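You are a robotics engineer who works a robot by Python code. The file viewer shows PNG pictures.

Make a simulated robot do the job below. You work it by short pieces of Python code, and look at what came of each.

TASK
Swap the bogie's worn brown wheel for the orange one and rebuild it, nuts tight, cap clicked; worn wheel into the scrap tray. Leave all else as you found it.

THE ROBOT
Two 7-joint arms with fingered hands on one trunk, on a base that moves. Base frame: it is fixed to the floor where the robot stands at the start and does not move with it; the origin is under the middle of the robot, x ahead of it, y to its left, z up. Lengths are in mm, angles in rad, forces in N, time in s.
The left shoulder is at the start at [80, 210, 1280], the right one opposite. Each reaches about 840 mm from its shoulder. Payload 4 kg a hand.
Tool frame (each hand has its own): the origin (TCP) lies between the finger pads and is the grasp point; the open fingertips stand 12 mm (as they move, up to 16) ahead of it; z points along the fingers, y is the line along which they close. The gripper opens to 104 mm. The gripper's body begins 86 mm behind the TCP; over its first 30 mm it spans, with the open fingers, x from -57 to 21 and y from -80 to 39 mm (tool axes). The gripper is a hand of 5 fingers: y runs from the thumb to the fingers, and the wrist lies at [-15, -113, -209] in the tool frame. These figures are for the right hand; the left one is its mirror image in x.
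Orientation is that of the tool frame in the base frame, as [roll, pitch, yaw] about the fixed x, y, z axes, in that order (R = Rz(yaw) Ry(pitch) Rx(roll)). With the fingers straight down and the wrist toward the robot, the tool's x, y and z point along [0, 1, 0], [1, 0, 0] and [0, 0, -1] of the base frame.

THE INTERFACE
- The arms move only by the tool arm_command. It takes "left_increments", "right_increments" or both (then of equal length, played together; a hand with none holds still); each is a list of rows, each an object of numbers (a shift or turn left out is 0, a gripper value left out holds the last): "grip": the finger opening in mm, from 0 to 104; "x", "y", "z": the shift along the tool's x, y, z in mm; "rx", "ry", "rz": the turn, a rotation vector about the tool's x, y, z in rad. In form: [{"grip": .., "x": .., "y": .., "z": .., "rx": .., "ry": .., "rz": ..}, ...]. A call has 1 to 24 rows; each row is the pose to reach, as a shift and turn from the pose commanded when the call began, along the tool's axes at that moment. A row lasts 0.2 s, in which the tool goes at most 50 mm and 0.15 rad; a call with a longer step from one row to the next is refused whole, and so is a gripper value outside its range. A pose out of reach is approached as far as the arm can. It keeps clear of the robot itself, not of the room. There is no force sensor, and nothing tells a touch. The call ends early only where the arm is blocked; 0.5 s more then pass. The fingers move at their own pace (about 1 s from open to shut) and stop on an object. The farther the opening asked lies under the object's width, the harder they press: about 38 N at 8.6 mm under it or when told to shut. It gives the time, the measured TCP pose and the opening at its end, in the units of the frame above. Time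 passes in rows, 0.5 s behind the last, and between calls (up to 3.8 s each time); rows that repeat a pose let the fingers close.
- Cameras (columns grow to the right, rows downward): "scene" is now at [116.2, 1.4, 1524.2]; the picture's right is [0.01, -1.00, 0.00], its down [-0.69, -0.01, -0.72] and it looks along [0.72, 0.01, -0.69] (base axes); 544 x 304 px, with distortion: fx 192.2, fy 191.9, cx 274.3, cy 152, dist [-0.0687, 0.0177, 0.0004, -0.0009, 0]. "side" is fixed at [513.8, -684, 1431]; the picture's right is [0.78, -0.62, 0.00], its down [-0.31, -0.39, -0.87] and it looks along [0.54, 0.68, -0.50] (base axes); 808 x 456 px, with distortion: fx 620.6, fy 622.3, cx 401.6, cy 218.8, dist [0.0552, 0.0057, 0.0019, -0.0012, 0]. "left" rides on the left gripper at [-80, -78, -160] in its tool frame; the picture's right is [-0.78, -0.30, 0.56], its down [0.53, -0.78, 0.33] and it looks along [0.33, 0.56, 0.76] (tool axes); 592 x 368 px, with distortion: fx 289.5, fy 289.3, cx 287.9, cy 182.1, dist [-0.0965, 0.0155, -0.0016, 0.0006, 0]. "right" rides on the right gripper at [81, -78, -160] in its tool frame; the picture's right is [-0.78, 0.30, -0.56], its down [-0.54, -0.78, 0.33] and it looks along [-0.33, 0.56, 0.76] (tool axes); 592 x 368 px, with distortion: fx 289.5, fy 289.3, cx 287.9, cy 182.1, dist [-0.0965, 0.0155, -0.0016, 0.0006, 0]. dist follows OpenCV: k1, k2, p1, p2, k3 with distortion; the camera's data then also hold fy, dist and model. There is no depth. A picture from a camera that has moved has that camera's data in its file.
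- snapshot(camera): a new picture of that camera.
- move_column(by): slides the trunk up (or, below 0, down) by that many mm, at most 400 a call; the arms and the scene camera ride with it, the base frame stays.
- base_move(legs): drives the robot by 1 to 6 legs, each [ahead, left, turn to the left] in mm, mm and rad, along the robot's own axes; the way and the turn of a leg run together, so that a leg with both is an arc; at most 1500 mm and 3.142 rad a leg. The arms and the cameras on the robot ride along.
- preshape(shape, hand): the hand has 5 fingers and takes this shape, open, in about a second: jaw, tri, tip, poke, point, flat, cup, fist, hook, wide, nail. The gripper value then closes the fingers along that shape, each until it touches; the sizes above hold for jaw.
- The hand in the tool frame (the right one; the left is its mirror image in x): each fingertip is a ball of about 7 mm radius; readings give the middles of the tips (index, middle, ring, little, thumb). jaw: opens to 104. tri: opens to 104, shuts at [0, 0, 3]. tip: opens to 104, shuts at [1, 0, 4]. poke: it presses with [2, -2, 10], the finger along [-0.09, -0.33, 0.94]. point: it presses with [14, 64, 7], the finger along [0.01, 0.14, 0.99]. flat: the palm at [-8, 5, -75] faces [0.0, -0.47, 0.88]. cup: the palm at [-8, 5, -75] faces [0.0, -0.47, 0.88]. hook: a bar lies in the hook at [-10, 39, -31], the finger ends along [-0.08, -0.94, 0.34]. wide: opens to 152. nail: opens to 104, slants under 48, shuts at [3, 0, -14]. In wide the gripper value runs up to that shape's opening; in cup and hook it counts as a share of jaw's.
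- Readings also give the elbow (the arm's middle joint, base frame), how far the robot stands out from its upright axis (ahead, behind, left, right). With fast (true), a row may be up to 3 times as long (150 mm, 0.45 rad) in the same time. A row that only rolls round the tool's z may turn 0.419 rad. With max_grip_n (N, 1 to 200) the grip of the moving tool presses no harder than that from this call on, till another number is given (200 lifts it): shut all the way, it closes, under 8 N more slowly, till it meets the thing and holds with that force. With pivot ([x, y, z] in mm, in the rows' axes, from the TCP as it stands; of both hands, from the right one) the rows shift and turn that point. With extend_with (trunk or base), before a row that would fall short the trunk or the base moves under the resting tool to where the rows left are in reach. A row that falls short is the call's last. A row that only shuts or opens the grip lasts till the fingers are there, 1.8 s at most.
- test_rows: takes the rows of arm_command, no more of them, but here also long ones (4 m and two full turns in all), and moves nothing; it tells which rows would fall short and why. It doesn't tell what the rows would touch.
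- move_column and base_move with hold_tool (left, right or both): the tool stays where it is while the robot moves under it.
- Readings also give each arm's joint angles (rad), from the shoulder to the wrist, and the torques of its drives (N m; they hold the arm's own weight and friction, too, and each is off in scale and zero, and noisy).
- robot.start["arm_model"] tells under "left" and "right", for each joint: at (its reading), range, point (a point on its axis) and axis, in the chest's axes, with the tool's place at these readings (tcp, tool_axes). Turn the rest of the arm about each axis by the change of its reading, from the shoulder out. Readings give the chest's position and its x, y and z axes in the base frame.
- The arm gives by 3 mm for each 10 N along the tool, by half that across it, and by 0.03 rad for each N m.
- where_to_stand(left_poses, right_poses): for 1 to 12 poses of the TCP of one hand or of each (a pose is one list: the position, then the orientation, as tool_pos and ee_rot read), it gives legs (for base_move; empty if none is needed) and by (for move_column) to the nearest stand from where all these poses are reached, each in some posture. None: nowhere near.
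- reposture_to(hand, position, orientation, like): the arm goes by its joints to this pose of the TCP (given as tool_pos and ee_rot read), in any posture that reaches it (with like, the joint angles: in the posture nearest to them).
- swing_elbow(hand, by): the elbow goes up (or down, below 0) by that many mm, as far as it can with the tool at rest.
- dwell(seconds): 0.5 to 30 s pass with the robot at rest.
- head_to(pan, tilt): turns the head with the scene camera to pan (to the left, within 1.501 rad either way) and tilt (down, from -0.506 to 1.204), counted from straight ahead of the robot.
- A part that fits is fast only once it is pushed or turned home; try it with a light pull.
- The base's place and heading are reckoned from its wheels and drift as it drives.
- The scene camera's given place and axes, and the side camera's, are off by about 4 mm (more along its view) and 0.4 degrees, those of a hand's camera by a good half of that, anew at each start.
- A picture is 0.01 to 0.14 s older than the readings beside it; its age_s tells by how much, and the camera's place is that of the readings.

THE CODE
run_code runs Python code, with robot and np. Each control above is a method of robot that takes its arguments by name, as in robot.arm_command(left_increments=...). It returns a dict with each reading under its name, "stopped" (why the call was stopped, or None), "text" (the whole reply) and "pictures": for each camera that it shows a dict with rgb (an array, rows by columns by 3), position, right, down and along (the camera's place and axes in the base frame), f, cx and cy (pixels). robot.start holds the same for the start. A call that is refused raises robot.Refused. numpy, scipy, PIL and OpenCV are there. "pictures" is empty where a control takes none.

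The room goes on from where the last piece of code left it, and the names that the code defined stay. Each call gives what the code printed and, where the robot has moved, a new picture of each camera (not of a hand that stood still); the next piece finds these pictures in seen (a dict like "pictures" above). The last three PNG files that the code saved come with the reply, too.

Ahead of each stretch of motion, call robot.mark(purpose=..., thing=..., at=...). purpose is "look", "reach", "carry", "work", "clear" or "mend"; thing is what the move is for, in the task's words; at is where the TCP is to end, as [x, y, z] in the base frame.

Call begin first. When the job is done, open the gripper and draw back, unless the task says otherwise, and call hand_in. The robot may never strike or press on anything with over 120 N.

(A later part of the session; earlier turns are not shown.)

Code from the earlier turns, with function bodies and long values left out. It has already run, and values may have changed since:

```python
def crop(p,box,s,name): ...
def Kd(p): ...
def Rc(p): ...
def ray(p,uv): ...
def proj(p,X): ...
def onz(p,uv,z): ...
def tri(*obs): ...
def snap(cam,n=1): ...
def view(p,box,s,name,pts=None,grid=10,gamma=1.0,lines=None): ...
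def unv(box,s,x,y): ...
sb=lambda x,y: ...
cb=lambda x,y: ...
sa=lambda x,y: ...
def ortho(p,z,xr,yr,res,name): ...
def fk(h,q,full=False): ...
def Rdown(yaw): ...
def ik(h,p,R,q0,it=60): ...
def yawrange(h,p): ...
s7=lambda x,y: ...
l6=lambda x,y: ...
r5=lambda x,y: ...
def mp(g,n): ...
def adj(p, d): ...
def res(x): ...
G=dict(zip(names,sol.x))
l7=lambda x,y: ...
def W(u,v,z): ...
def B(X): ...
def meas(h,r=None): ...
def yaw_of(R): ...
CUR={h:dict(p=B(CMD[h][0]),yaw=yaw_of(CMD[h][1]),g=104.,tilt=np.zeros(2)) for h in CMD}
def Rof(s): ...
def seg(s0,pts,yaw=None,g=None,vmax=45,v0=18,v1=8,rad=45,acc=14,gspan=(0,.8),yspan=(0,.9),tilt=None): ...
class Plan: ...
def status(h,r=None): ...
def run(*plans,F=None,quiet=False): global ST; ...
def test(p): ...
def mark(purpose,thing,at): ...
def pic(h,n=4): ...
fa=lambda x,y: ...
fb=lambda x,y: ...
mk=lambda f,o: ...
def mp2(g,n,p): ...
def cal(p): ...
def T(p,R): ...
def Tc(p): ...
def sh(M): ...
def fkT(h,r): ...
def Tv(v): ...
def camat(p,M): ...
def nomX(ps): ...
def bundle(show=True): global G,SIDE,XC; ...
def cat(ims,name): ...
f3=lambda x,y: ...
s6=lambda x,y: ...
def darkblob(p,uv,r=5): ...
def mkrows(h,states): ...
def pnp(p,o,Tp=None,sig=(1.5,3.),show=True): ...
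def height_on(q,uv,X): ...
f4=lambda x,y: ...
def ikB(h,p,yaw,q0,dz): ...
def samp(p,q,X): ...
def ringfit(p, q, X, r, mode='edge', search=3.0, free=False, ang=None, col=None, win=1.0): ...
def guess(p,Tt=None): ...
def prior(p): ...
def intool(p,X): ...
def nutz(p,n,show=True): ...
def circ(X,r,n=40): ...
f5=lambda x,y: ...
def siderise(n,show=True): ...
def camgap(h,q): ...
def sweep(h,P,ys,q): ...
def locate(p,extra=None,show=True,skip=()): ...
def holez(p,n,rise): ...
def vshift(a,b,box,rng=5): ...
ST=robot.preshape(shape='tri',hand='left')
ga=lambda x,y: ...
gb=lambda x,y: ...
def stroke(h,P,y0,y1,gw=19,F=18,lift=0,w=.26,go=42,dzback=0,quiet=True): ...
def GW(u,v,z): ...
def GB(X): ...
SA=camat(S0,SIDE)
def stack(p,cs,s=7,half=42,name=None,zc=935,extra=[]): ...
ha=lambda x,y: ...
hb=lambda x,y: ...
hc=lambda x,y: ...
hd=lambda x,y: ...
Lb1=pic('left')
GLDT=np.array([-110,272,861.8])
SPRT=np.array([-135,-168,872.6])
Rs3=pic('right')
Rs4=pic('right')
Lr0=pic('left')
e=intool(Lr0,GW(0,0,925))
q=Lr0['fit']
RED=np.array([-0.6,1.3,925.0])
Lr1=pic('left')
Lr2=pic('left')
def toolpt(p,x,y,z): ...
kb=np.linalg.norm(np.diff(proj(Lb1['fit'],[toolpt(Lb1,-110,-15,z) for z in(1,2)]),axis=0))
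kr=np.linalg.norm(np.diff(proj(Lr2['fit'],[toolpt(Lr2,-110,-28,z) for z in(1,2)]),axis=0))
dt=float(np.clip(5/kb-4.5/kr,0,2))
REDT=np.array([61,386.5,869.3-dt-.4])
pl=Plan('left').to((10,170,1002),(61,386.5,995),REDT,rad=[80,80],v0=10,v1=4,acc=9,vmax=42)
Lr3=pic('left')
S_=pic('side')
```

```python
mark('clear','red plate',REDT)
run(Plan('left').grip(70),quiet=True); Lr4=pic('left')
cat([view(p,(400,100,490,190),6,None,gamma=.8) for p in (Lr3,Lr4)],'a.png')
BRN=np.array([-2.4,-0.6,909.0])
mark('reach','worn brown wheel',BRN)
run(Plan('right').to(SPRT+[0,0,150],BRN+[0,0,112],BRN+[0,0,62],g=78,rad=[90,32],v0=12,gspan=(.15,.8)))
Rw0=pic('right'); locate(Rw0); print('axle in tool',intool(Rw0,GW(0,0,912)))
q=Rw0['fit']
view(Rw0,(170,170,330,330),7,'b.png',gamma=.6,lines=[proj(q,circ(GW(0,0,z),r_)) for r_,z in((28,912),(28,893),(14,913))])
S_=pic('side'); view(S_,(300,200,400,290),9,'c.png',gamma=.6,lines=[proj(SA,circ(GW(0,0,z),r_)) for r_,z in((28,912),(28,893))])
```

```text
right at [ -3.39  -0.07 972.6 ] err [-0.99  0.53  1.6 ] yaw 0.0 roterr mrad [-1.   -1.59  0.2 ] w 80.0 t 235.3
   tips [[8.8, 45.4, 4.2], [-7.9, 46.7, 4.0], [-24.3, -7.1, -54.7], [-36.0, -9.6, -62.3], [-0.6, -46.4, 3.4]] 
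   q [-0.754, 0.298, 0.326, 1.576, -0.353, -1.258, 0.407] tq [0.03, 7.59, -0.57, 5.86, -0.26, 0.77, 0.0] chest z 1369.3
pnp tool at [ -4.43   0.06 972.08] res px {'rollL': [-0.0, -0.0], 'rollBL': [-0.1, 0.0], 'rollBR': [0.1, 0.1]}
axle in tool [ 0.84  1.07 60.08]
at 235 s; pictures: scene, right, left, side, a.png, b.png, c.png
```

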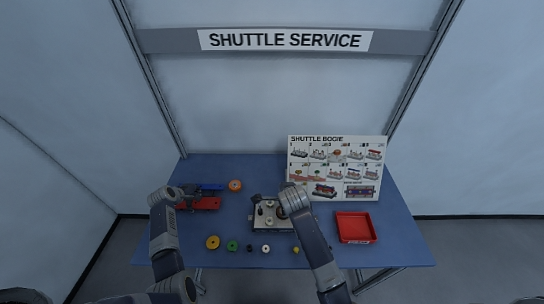

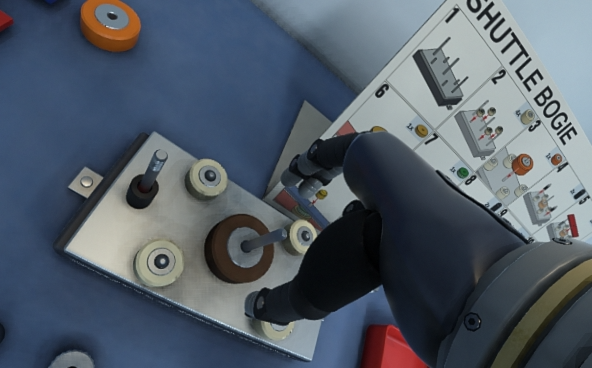

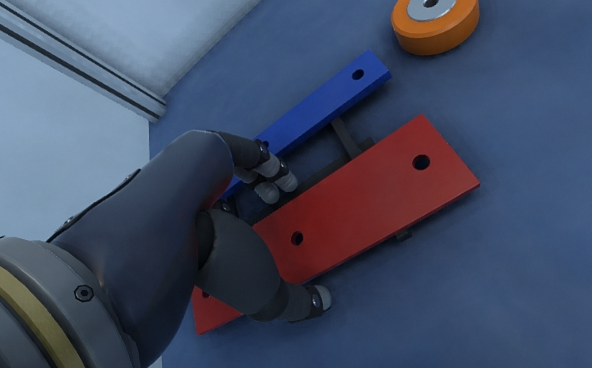

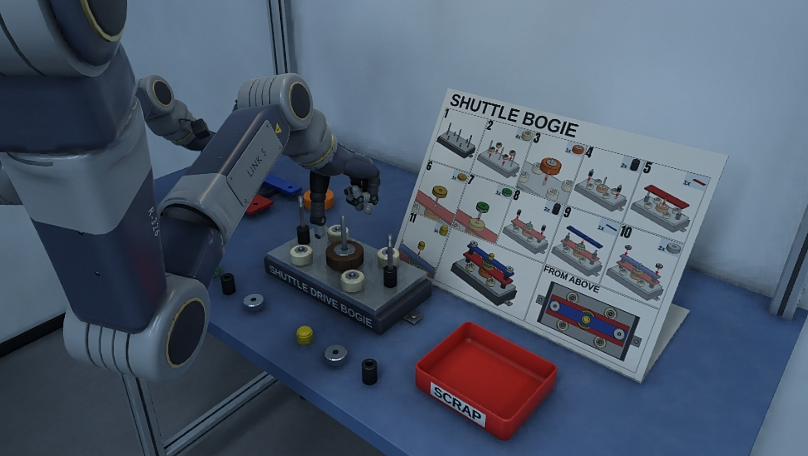

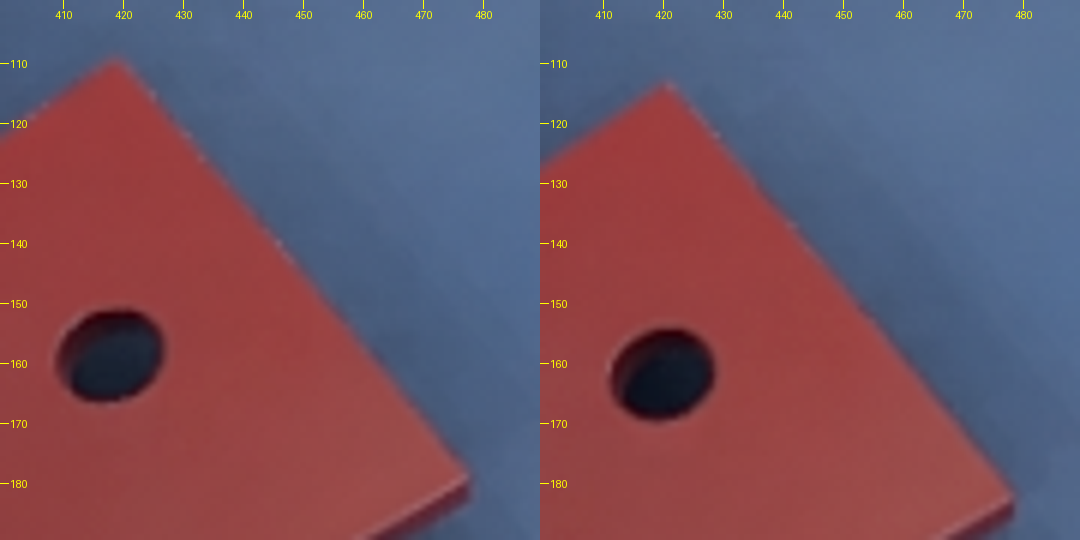

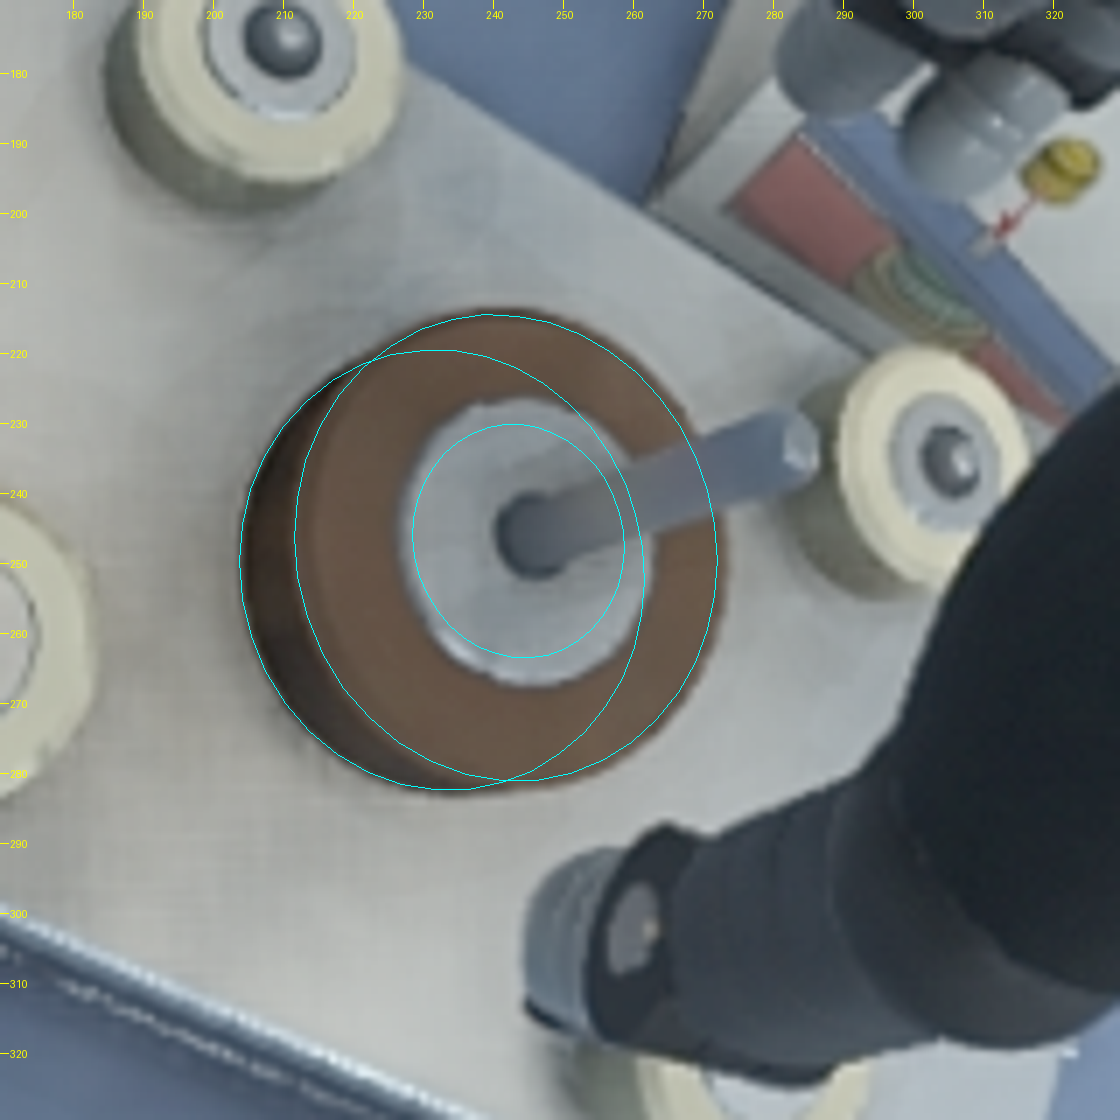

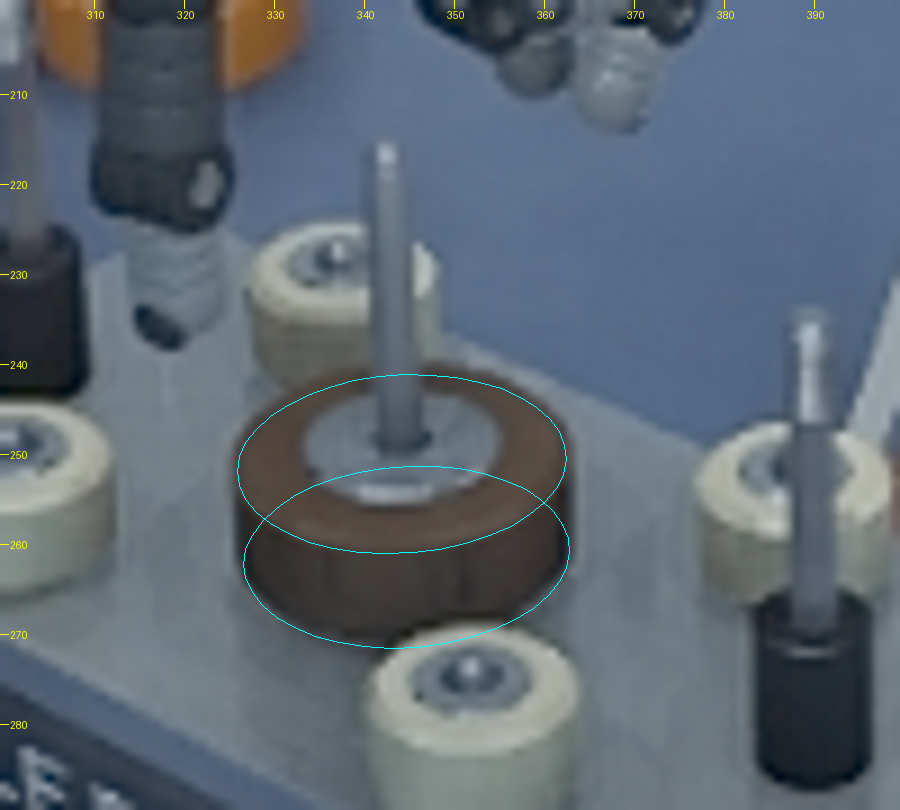

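```python
S_=pic('side',6); view(S_,(405,312,570,448),7,'a.png',gamma=.7)
view(pic('right'),(300,290,460,368),5,'b.png',gamma=.7)
BRN=np.array([-1.9,0.0,909.0])
run(Plan('right').to(BRN,g=76,vmax=20,v0=14,v1=5).grip(49.5),F=14)
Rw1=pic('right'); locate(Rw1); print('axle in tool',intool(Rw1,GW(0,0,912)))
```

```text
right at [ -3.74   0.21 910.4 ] err [-1.84  0.21  1.4 ] yaw 0.0 roterr mrad [-1.   -1.59  0.2 ] w 49.6 t 237.9
   tips [[9.3, 31.7, 4.2], [-8.9, 32.0, 3.4], [-24.6, -7.3, -60.9], [-36.0, -6.7, -66.7], [-0.3, -34.7, 2.6]] 
   q [-0.747, 0.246, 0.321, 1.424, -0.365, -1.07, 0.482] tq [-0.4, 8.06, -0.61, 6.27, -0.26, 0.69, -0.01] chest z 1369.3
pnp tool at [ -3.41  -0.13 910.09] res px {'rollL': [-0.2, 0.1], 'rollR': [0.3, -0.4], 'rollBL': [-0.1, 0.2]}
axle in tool [ 0.95  0.09 -1.91]
at 238 s; pictures: scene, right, side, a.png, b.png
```

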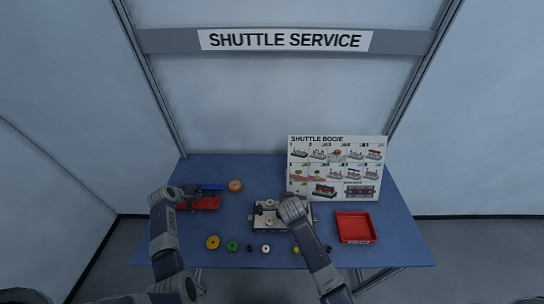

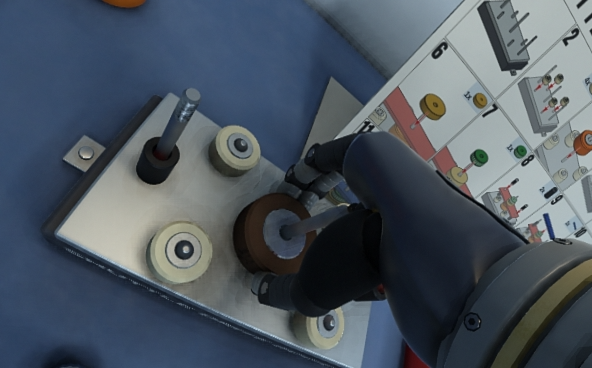

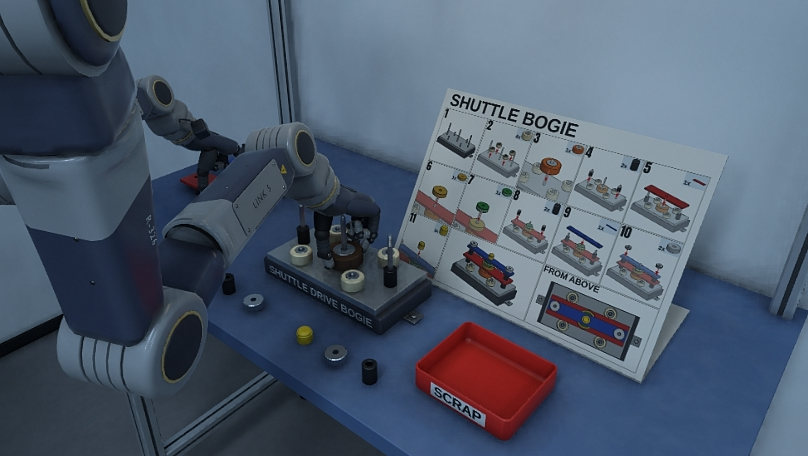

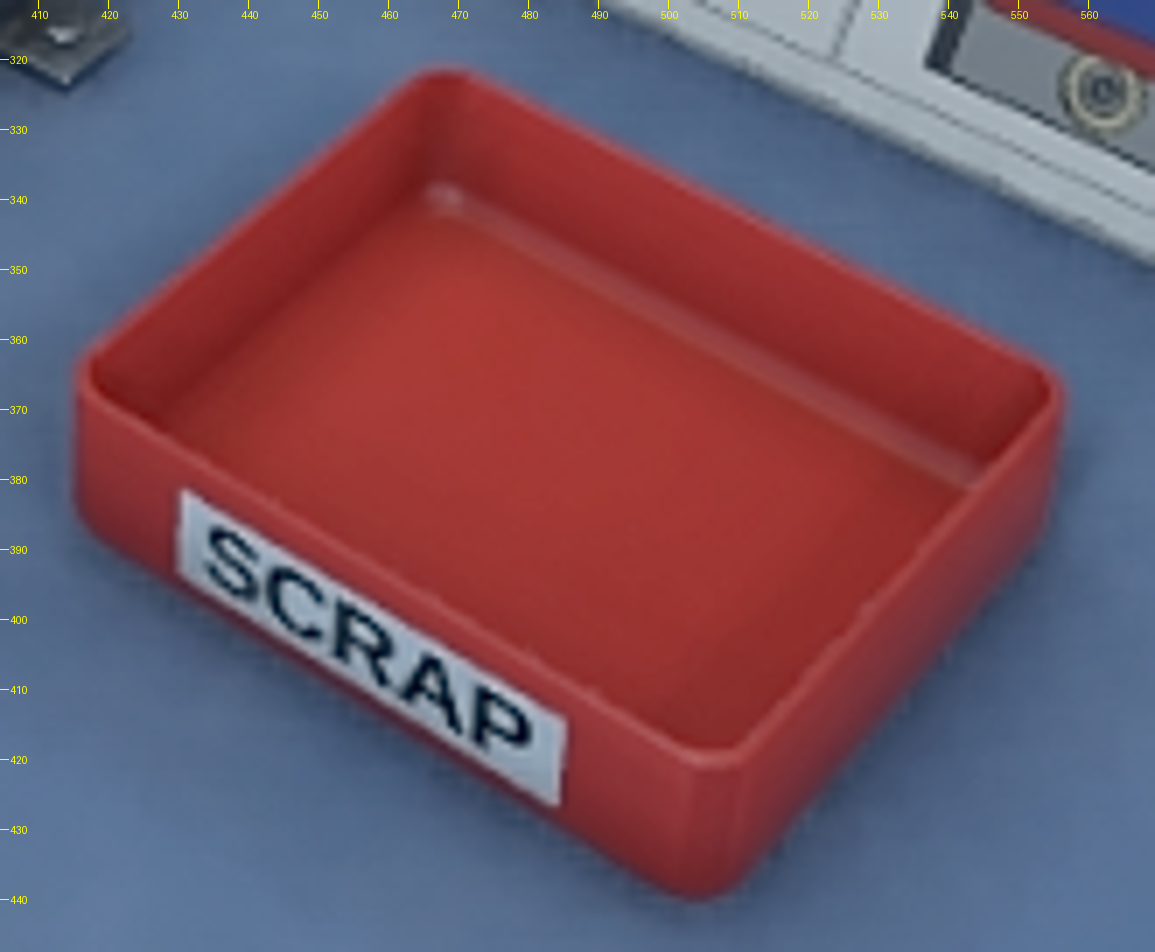

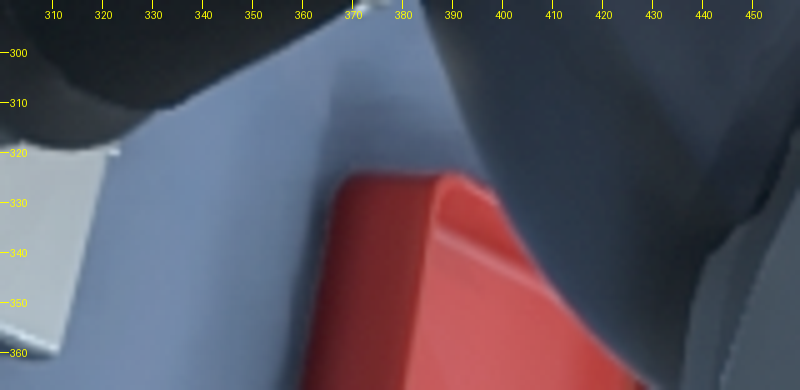

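```python
ta=lambda x,y:unv((405,312),7,x,y)
bot=B(onz(SA,ta(700,900),850.5)); zr,e=height_on(SA,ta(718,766),W(*bot)); print('bottom corner',bot,'rim z',zr,e)
cs=[B(onz(SA,ta(*c),zr)) for c in((80,372),(440,68),(1062,395),(715,764))]; print(np.array(cs)); TRAY=np.mean(cs,0); print(TRAY)
ch=np.array(ST['chest position']); CA=np.array(ST['chest axes']).T
q=sweep('right',[TRAY[0],TRAY[1],873],np.arange(0,-1.3,-.15),np.array(ST['right_joint angles']))
mark('carry','worn brown wheel',[TRAY[0],TRAY[1],873])
run(Plan('right').to(BRN+[0,0,97],vmax=14,v0=5,v1=14,acc=4))
Rw2=pic('right')
```

```text
bottom corner [-107.73 -352.12  850.5 ] rim z 881.4287623350868 [-0.39 -0.04]
[[-102.53 -217.58  881.43]
 [   9.16 -220.28  881.43]
 [   4.75 -356.37  881.43]
 [-107.46 -351.9   881.43]]
[ -49.02 -286.53  881.43]
0.0: gap (113.2, -11.8) j6 -0.99 j7 -0.59 elbow [-428.42 -162.04 1069.2 ]
-0.3: gap (108.7, 33.7) j6 -0.90 j7 -0.04 elbow [-445.92 -169.76 1069.5 ]
-0.6: gap (89.5, 70.2) j6 -0.96 j7 0.48 elbow [-444.67 -171.08 1069.4 ]
-0.9: gap (65.7, 92.9) j6 -1.10 j7 0.88 elbow [-428.52 -163.6  1069.13]
-1.2: gap (48.6, 102.9) j6 -1.26 j7 1.19 elbow [-402.23 -148.82 1071.17]
right at [  -3.05   -0.35 1007.  ] err [-1.15 -0.35  1.  ] yaw 0.0 roterr mrad [-1.   -1.59  0.2 ] w 50.9 t 240.0
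   tips [[8.1, 32.0, 4.1], [-8.5, 31.1, 4.0], [-25.2, -4.3, -64.8], [-36.6, -4.2, -69.7], [0.2, -34.6, 3.0]] 
   q [-0.775, 0.354, 0.36, 1.644, -0.361, -1.363, 0.351] tq [-0.22, 8.99, -0.79, 5.63, -0.38, 0.9, 0.01] chest z 1368.0
at 240 s; pictures: scene, right, side
```

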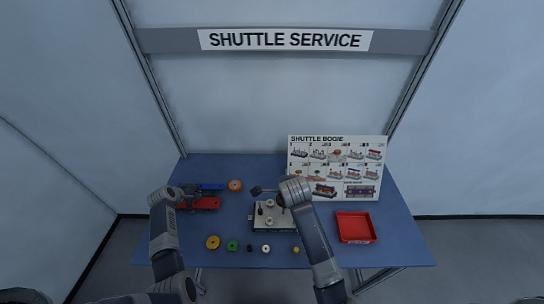

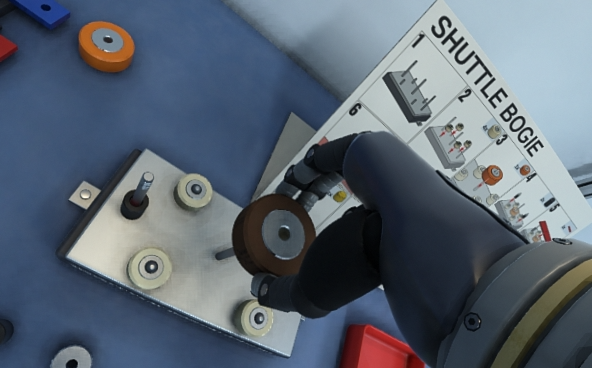

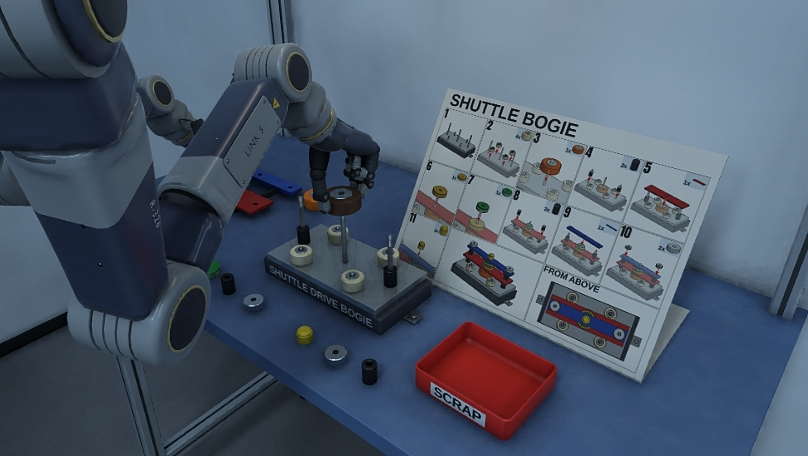

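```python
TR=np.array([-48,-287,871.6])
pl=Plan('right').to((-15,-130,1012),(-48,-287,1000),TR,yaw=-.65,rad=[60,80],v0=14,v1=4,acc=10,yspan=(0.05,.7))
test(pl); run(pl); print(camgap('right',ST['right_joint angles']))
Rw3=pic('right')
```

```text
every row is in reach
right fingertips at the last pose, as now bent (base frame): [[996.0, -290.0, 869.0], [988.0, -305.0, 869.0], [950.0, -305.0, 938.0], [944.0, -315.0, 943.0], [932.0, -269.0, 870.0]]
right at [ -49.57 -287.59  874.3 ] err [-1.57 -0.59  2.7 ] yaw -0.65 roterr mrad [-1.57 -2.06  1.2 ] w 50.9 t 243.1
   tips [[8.1, 32.0, 4.1], [-8.5, 31.1, 4.0], [-25.0, -5.0, -64.7], [-37.6, -4.2, -70.0], [0.2, -34.6, 3.0]] 
   q [-0.419, 0.005, 0.606, 1.546, -0.328, -0.977, 0.555] tq [-0.23, 4.36, 0.19, 6.55, -0.4, 0.78, 0.0] chest z 1369.7
(85.6, 75.0)
at 243 s; pictures: scene, right, side
```

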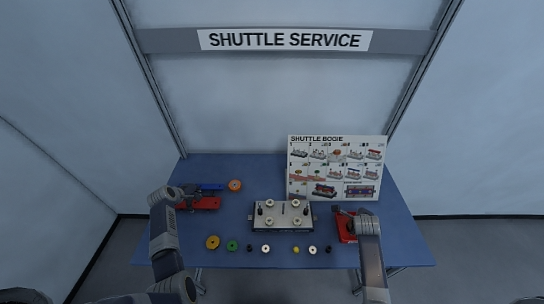

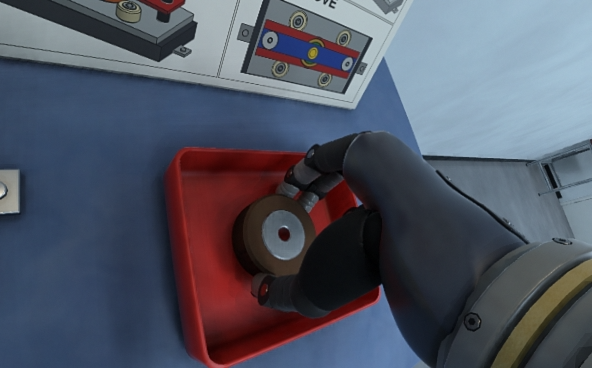

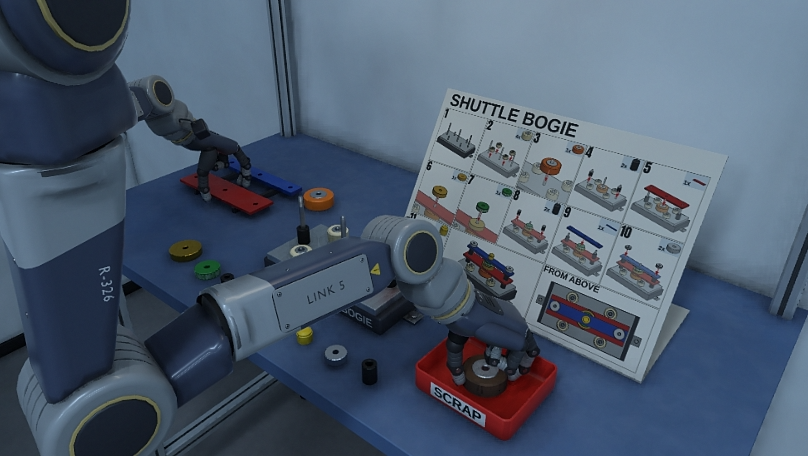

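```python
mark('clear','worn brown wheel',TR+[0,0,60])
run(Plan('right').grip(68),quiet=True); Rw4=pic('right')
mark('reach','right spacer',SPRT)
run(Plan('right').to(TR+[0,0,75],SPRT+[0,0,75],SPRT+[0,0,-1],yaw=0,g=38,rad=[35,35],v0=12,v1=6,vmax=36,yspan=(.2,.8),gspan=(.3,.7)))
Rs5=pic('right')
ORG=np.array([155.2,224.0,868.3])
mark('reach','orange wheel',ORG)
run(Plan('left').to(REDT+[0,0,70],ORG+[0,0,72],ORG+[0,0,42],g=80,rad=[40,28],v0=12,gspan=(.3,.8)))
Lo0=pic('left')
cat([view(p,(245,200,315,270),6,None,gamma=.5) for p in (Rs4,Rs5)],'a.png')
q=guess(Lo0,prior(Lo0)); Xo=mp2(G,'orange',None)
view(Lo0,(250,180,390,310),7,'b.png',gamma=.8,lines=[proj(q,circ(Xo,r_)) for r_ in (5,16)]+[proj(q,circ(Xo-[0,0,2.5],30))])
```

```text
right at [-137.77 -167.88  870.5 ] err [-2.77  0.12 -1.1 ] yaw 0.0 roterr mrad [-8.   -2.58 -2.79] w 38.1 t 247.4
   tips [[9.7, 26.3, 3.1], [-8.5, 25.5, 3.6], [-25.2, -7.1, -55.5], [-35.6, -7.8, -61.5], [0.4, -27.0, 3.1]] 
   q [-0.627, -0.415, 0.405, 1.817, -0.031, -0.806, 0.311] tq [-0.09, 0.6, 0.95, 6.22, -0.24, 0.82, 0.02] chest z 1369.2
left at [152.18 222.76 912.8 ] err [-3.02 -1.24  2.5 ] yaw 0.0 roterr mrad [2.   4.59 1.21] w 79.7 t 249.6
   tips [[-9.6, 46.9, 3.9], [9.6, 46.1, 3.8], [24.6, -7.1, -56.1], [35.0, -7.5, -62.3], [0.3, -47.9, 3.6]] 
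   q [-0.068, 0.634, 0.133, 0.899, -0.059, -0.883, -0.035] tq [0.08, 12.82, -0.25, 6.45, 0.08, 0.91, 0.03] chest z 1369.6
at 250 s; pictures: scene, right, left, side, a.png, b.png
```

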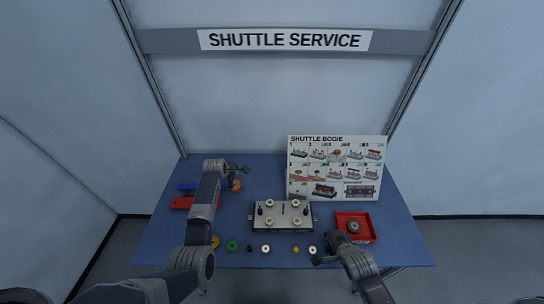

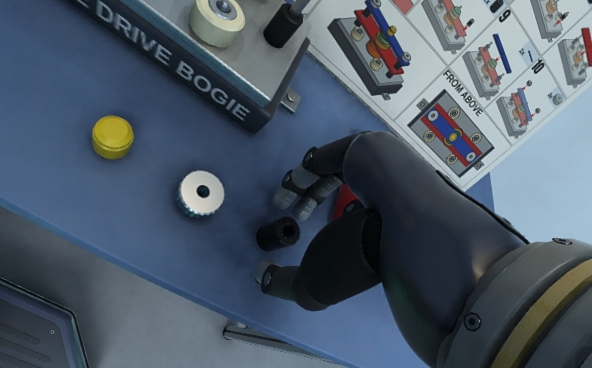

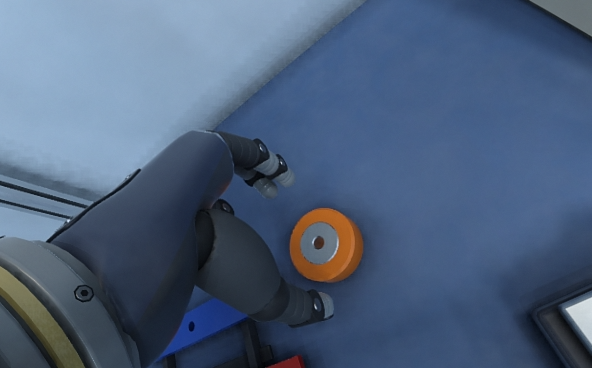

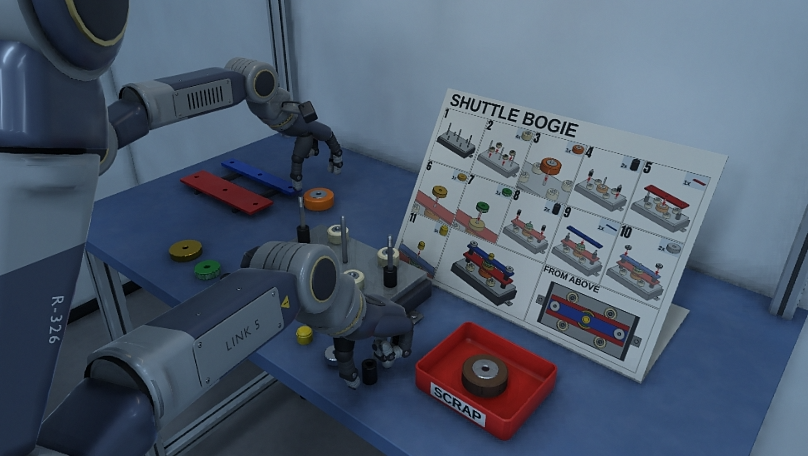

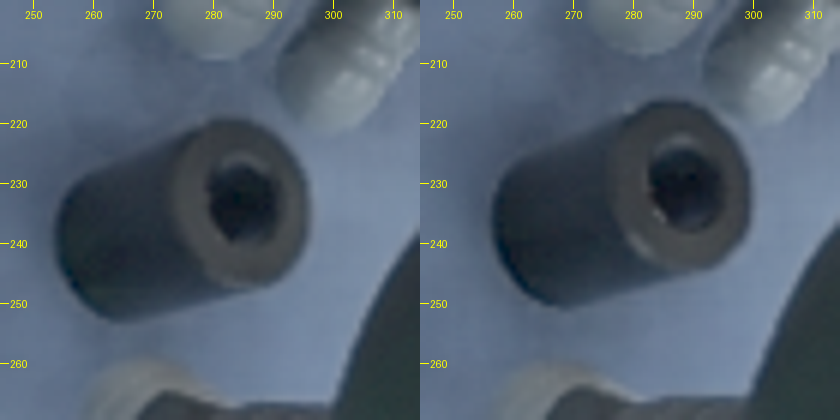

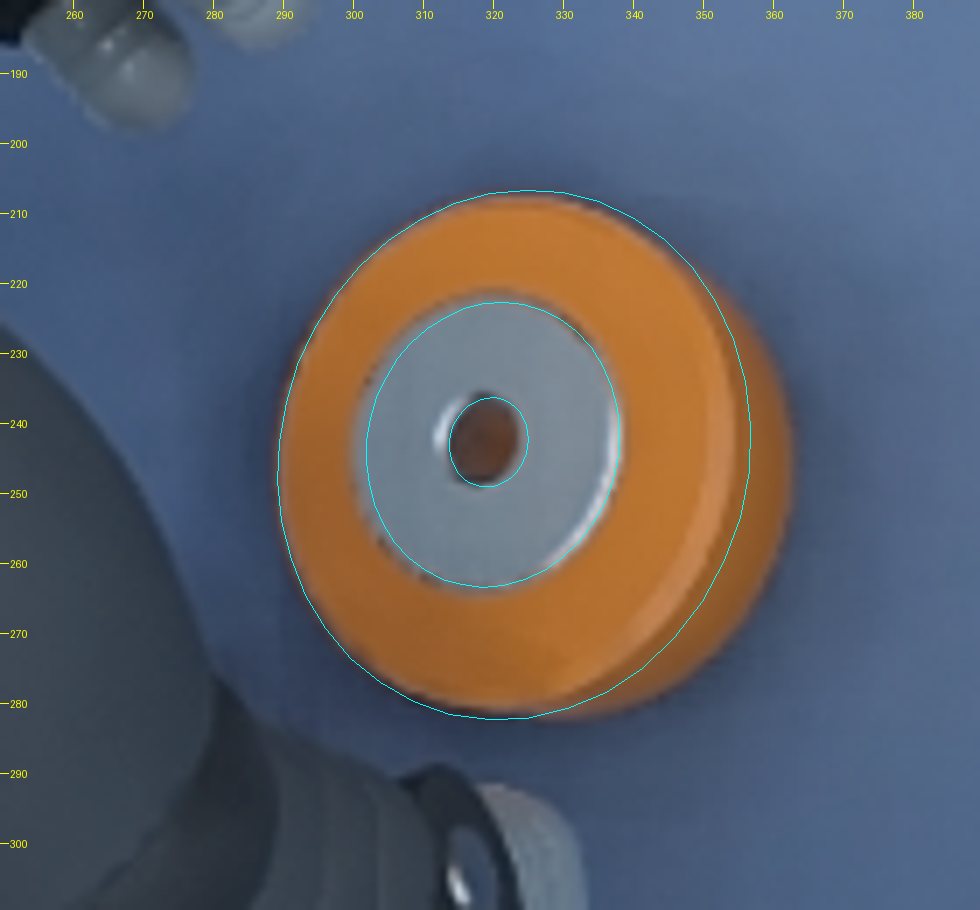

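```python
Lo0['Tt']=prior(Lo0); Lo0['fit']=q
f=ringfit(Lo0,q,Xo,16.6,'edge',free=True); e=intool(Lo0,f['c']); print(e,f['r'],f['frac'])
ORG=np.array([155.2+e[1]+.3,224.0+e[0],CUR['left']['p'][2]-e[2]-4.5]); print(ORG)
run(Plan('left').to(ORG+[0,0,20],ORG,g=76,vmax=18,v0=14,v1=5,rad=10).grip(50),F=15)
Lo1=pic('left'); Lo1['Tt']=prior(Lo1); Lo1['fit']=guess(Lo1,Lo1['Tt'])
f=ringfit(Lo1,Lo1['fit'],Xo,16.6,'edge',free=True); print(intool(Lo1,f['c']),f['r'],f['frac'])
view(Lo1,(240,175,360,295),7,'b.png',gamma=.8,pts=f['pts'])
```

```text
[ 1.11  2.34 39.11] 16.82504268722609 0.625
[157.84 225.11 866.69]
left at [157.06 225.37 868.3 ] err [-0.78  0.26  1.61] yaw 0.0 roterr mrad [2.   2.59 1.21] w 49.4 t 251.9
   tips [[-9.0, 31.7, 4.2], [9.2, 30.7, 5.1], [25.1, -6.7, -61.9], [36.5, -7.7, -66.8], [0.5, -35.2, 2.3]] 
   q [-0.051, 0.663, 0.131, 0.703, -0.061, -0.717, -0.04] tq [-0.17, 13.6, -0.24, 6.77, -0.01, 0.86, 0.01] chest z 1369.6
[-1.15 -0.75 -5.68] 16.992164577387058 0.9305555555555556
at 252 s; pictures: scene, left, side, b.png
```

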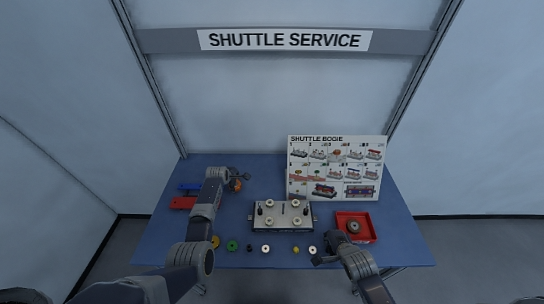

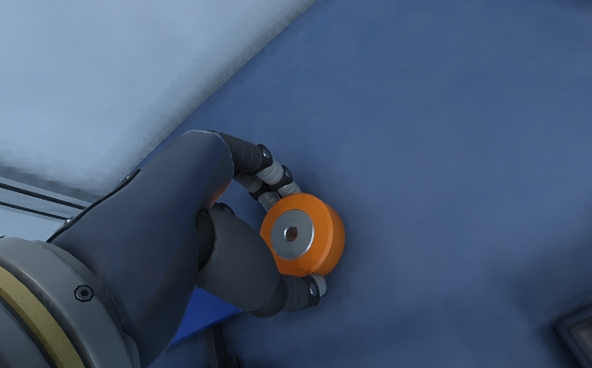

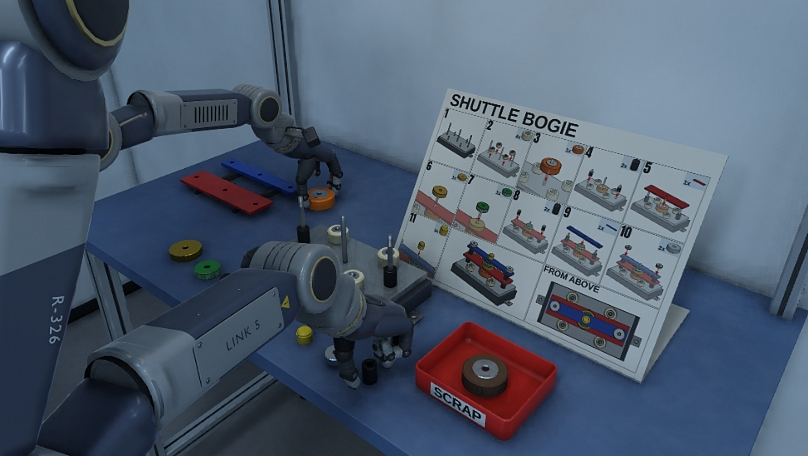

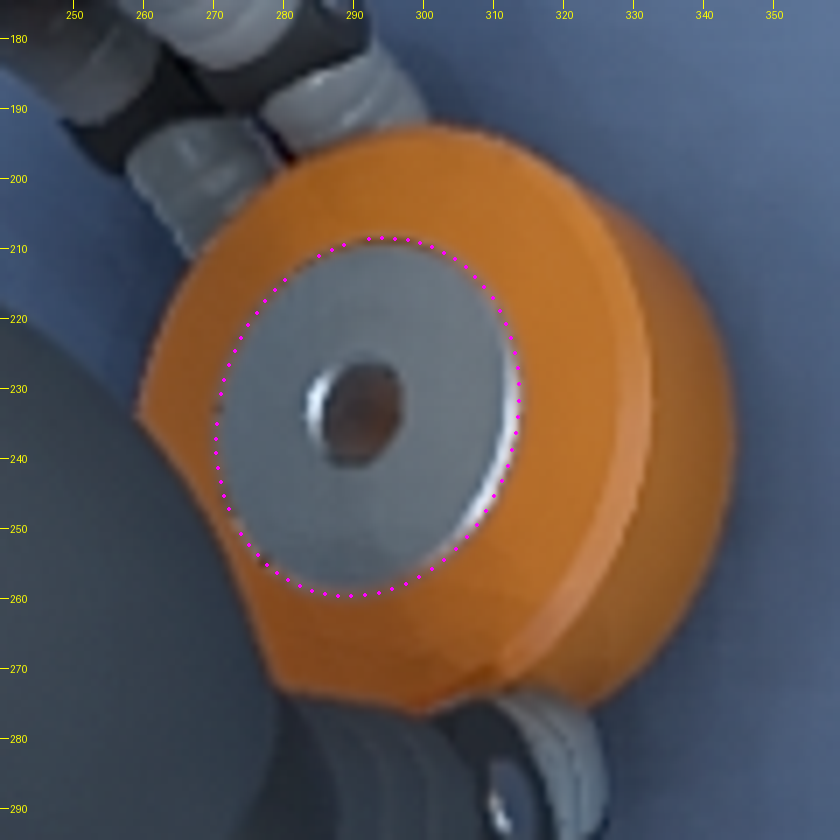

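```python
H0=np.array([-0.9,2.0,998.0])
mark('carry','orange wheel',(H0[0],H0[1],909.5))
run(Plan('left').to(ORG+[0,0,150],H0+[0,0,20],H0,rad=[90,18],v0=10,v1=5,acc=11))
Lo2=pic('left'); locate(Lo2)
def held(p,zt,r_,mode='edge',col=None,search=3,xy=(0,0),free=True):
    f=ringfit(p,p['fit'],toolpt(p,xy[0],xy[1],zt),r_,mode,free=free,col=col,search=search); print('held centre: tool',intool(p,f['c']),'bogie',GB(f['c']),'r %.2f frac %.2f'%(f['r'],f['frac'])); return f
f=held(Lo2,-5.5,16.9)
S_=pic('side',8); S_['fit']=SA
fs=ringfit(S_,SA,f['c'],16.9,'edge',search=3); print('side',GB(fs['c']),fs['frac']); X,e=tri((Lo2['fit'],f['uv']),(SA,fs['uv'])); print('tri',GB(X),e)
view(Lo2,(240,175,400,335),6,'a.png',gamma=.8,pts=f['pts'])
view(S_,(305,165,385,255),10,'b.png',gamma=.6,pts=fs['pts'],lines=[proj(SA,[GW(0,0,z) for z in(900,1010)])])
```

```text
left at [ -2.54   0.56 999.6 ] err [-1.64 -1.44  1.6 ] yaw 0.0 roterr mrad [3.   2.59 1.21] w 50.9 t 255.8
   tips [[-8.6, 30.9, 4.2], [9.2, 30.7, 5.1], [25.1, -5.4, -65.3], [36.7, -5.6, -69.9], [-0.8, -35.9, 2.4]] 
   q [-0.574, 0.428, -0.075, 1.494, -0.353, -1.4, 0.625] tq [0.1, 10.4, -0.14, 6.24, -0.56, 0.78, 0.04] chest z 1369.8
pnp tool at [ -2.99   0.59 999.52] res px {'rollR': [0.0, -0.1], 'rollBR': [-0.0, 0.2]}
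held centre: tool [-1.67 -1.46 -5.5 ] bogie [  -1.11   -1.94 1005.02] r 17.02 frac 0.79
side [  -0.88   -2.01 1005.02] 0.4027777777777778
tri [  -1.08   -2.06 1005.12] [0.11, 0.11]
at 256 s; pictures: scene, left, side, a.png, b.png
```

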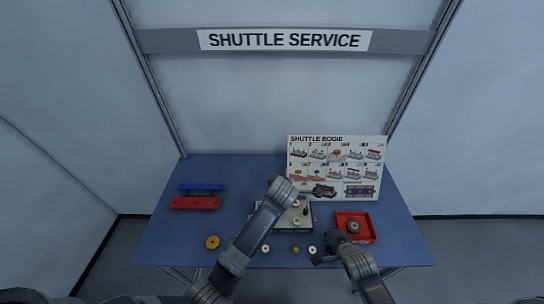

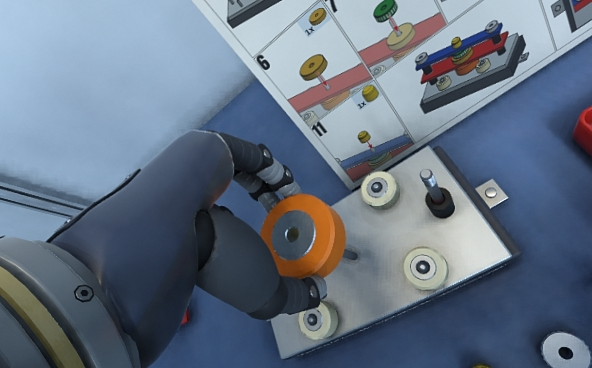

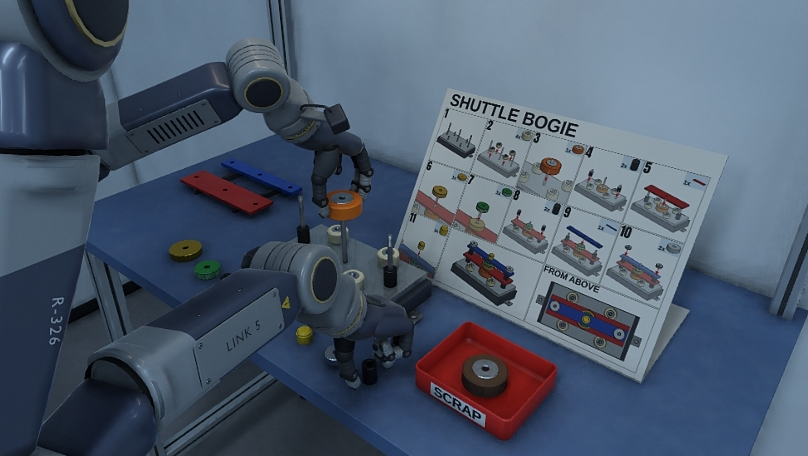

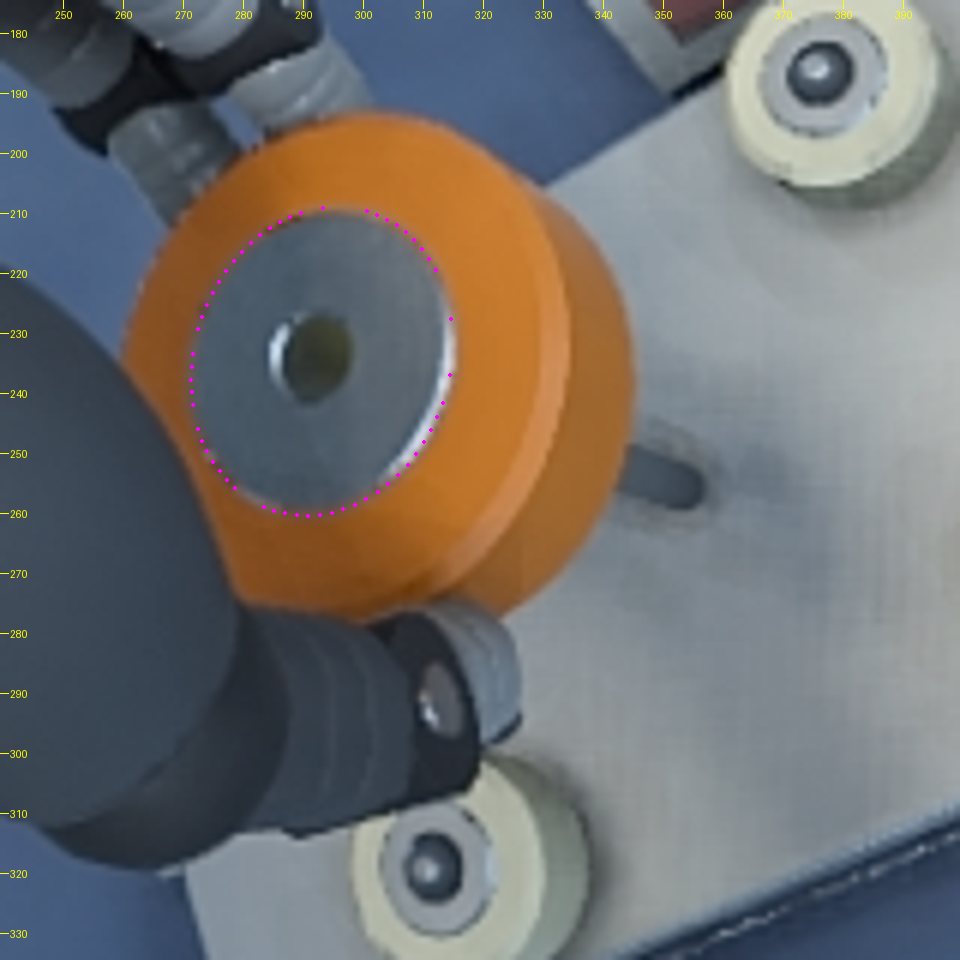

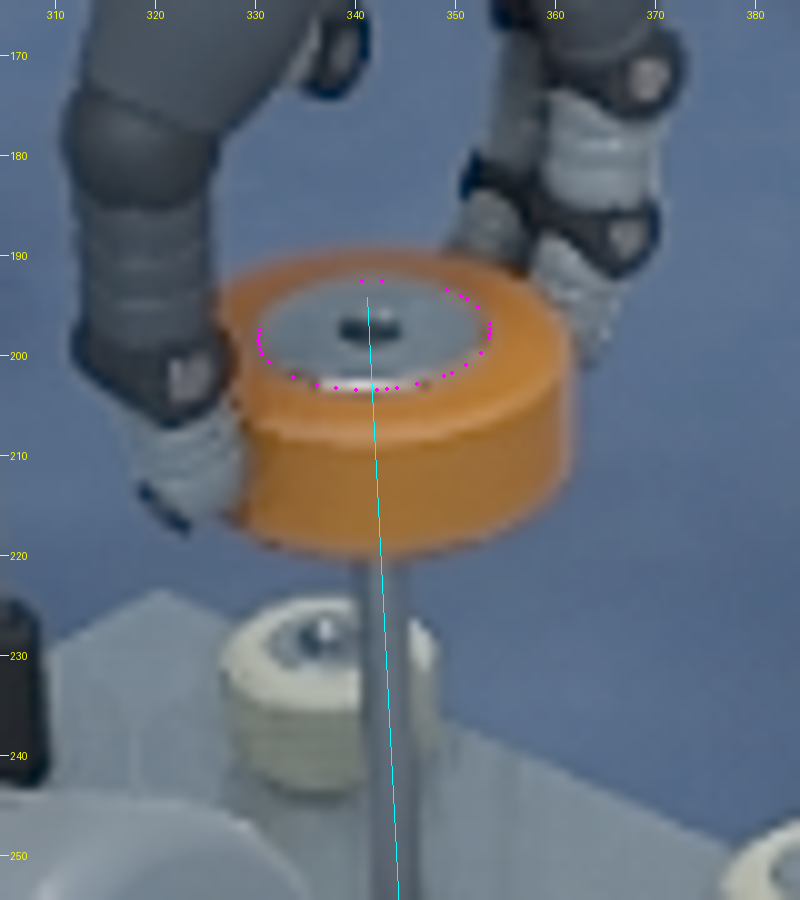

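```python
H1=H0+[1.1,2.0,0]
run(Plan('left').to(H1+[0,0,-2],H1+[0,0,-26],rad=1,vmax=6,v0=3,v1=6,acc=1))
Lo3=pic('left'); locate(Lo3); f=held(Lo3,-5.5,16.9)
view(Lo3,(240,175,400,335),5,'a.png',gamma=.8,pts=f['pts'])
```

```text
left at [ -0.81   4.69 973.2 ] err [-1.01  0.69  1.2 ] yaw 0.0 roterr mrad [3.   4.59 1.21] w 50.9 t 257.5
   tips [[-9.3, 32.4, 4.4], [9.2, 30.7, 5.1], [24.4, -5.4, -63.1], [37.5, -7.1, -69.0], [-0.8, -35.9, 2.4]] 
   q [-0.565, 0.394, -0.075, 1.443, -0.358, -1.318, 0.648] tq [0.13, 10.22, 0.32, 6.48, -0.67, 0.63, 0.02] chest z 1369.8
pnp tool at [ -1.65   3.65 972.23] res px {'rollR': [0.2, -0.0], 'rollBR': [-0.1, 0.1]}
held centre: tool [-1.74 -1.41 -5.5 ] bogie [  0.29   1.05 977.73] r 16.96 frac 0.94
at 257 s; pictures: scene, left, side, a.png
```

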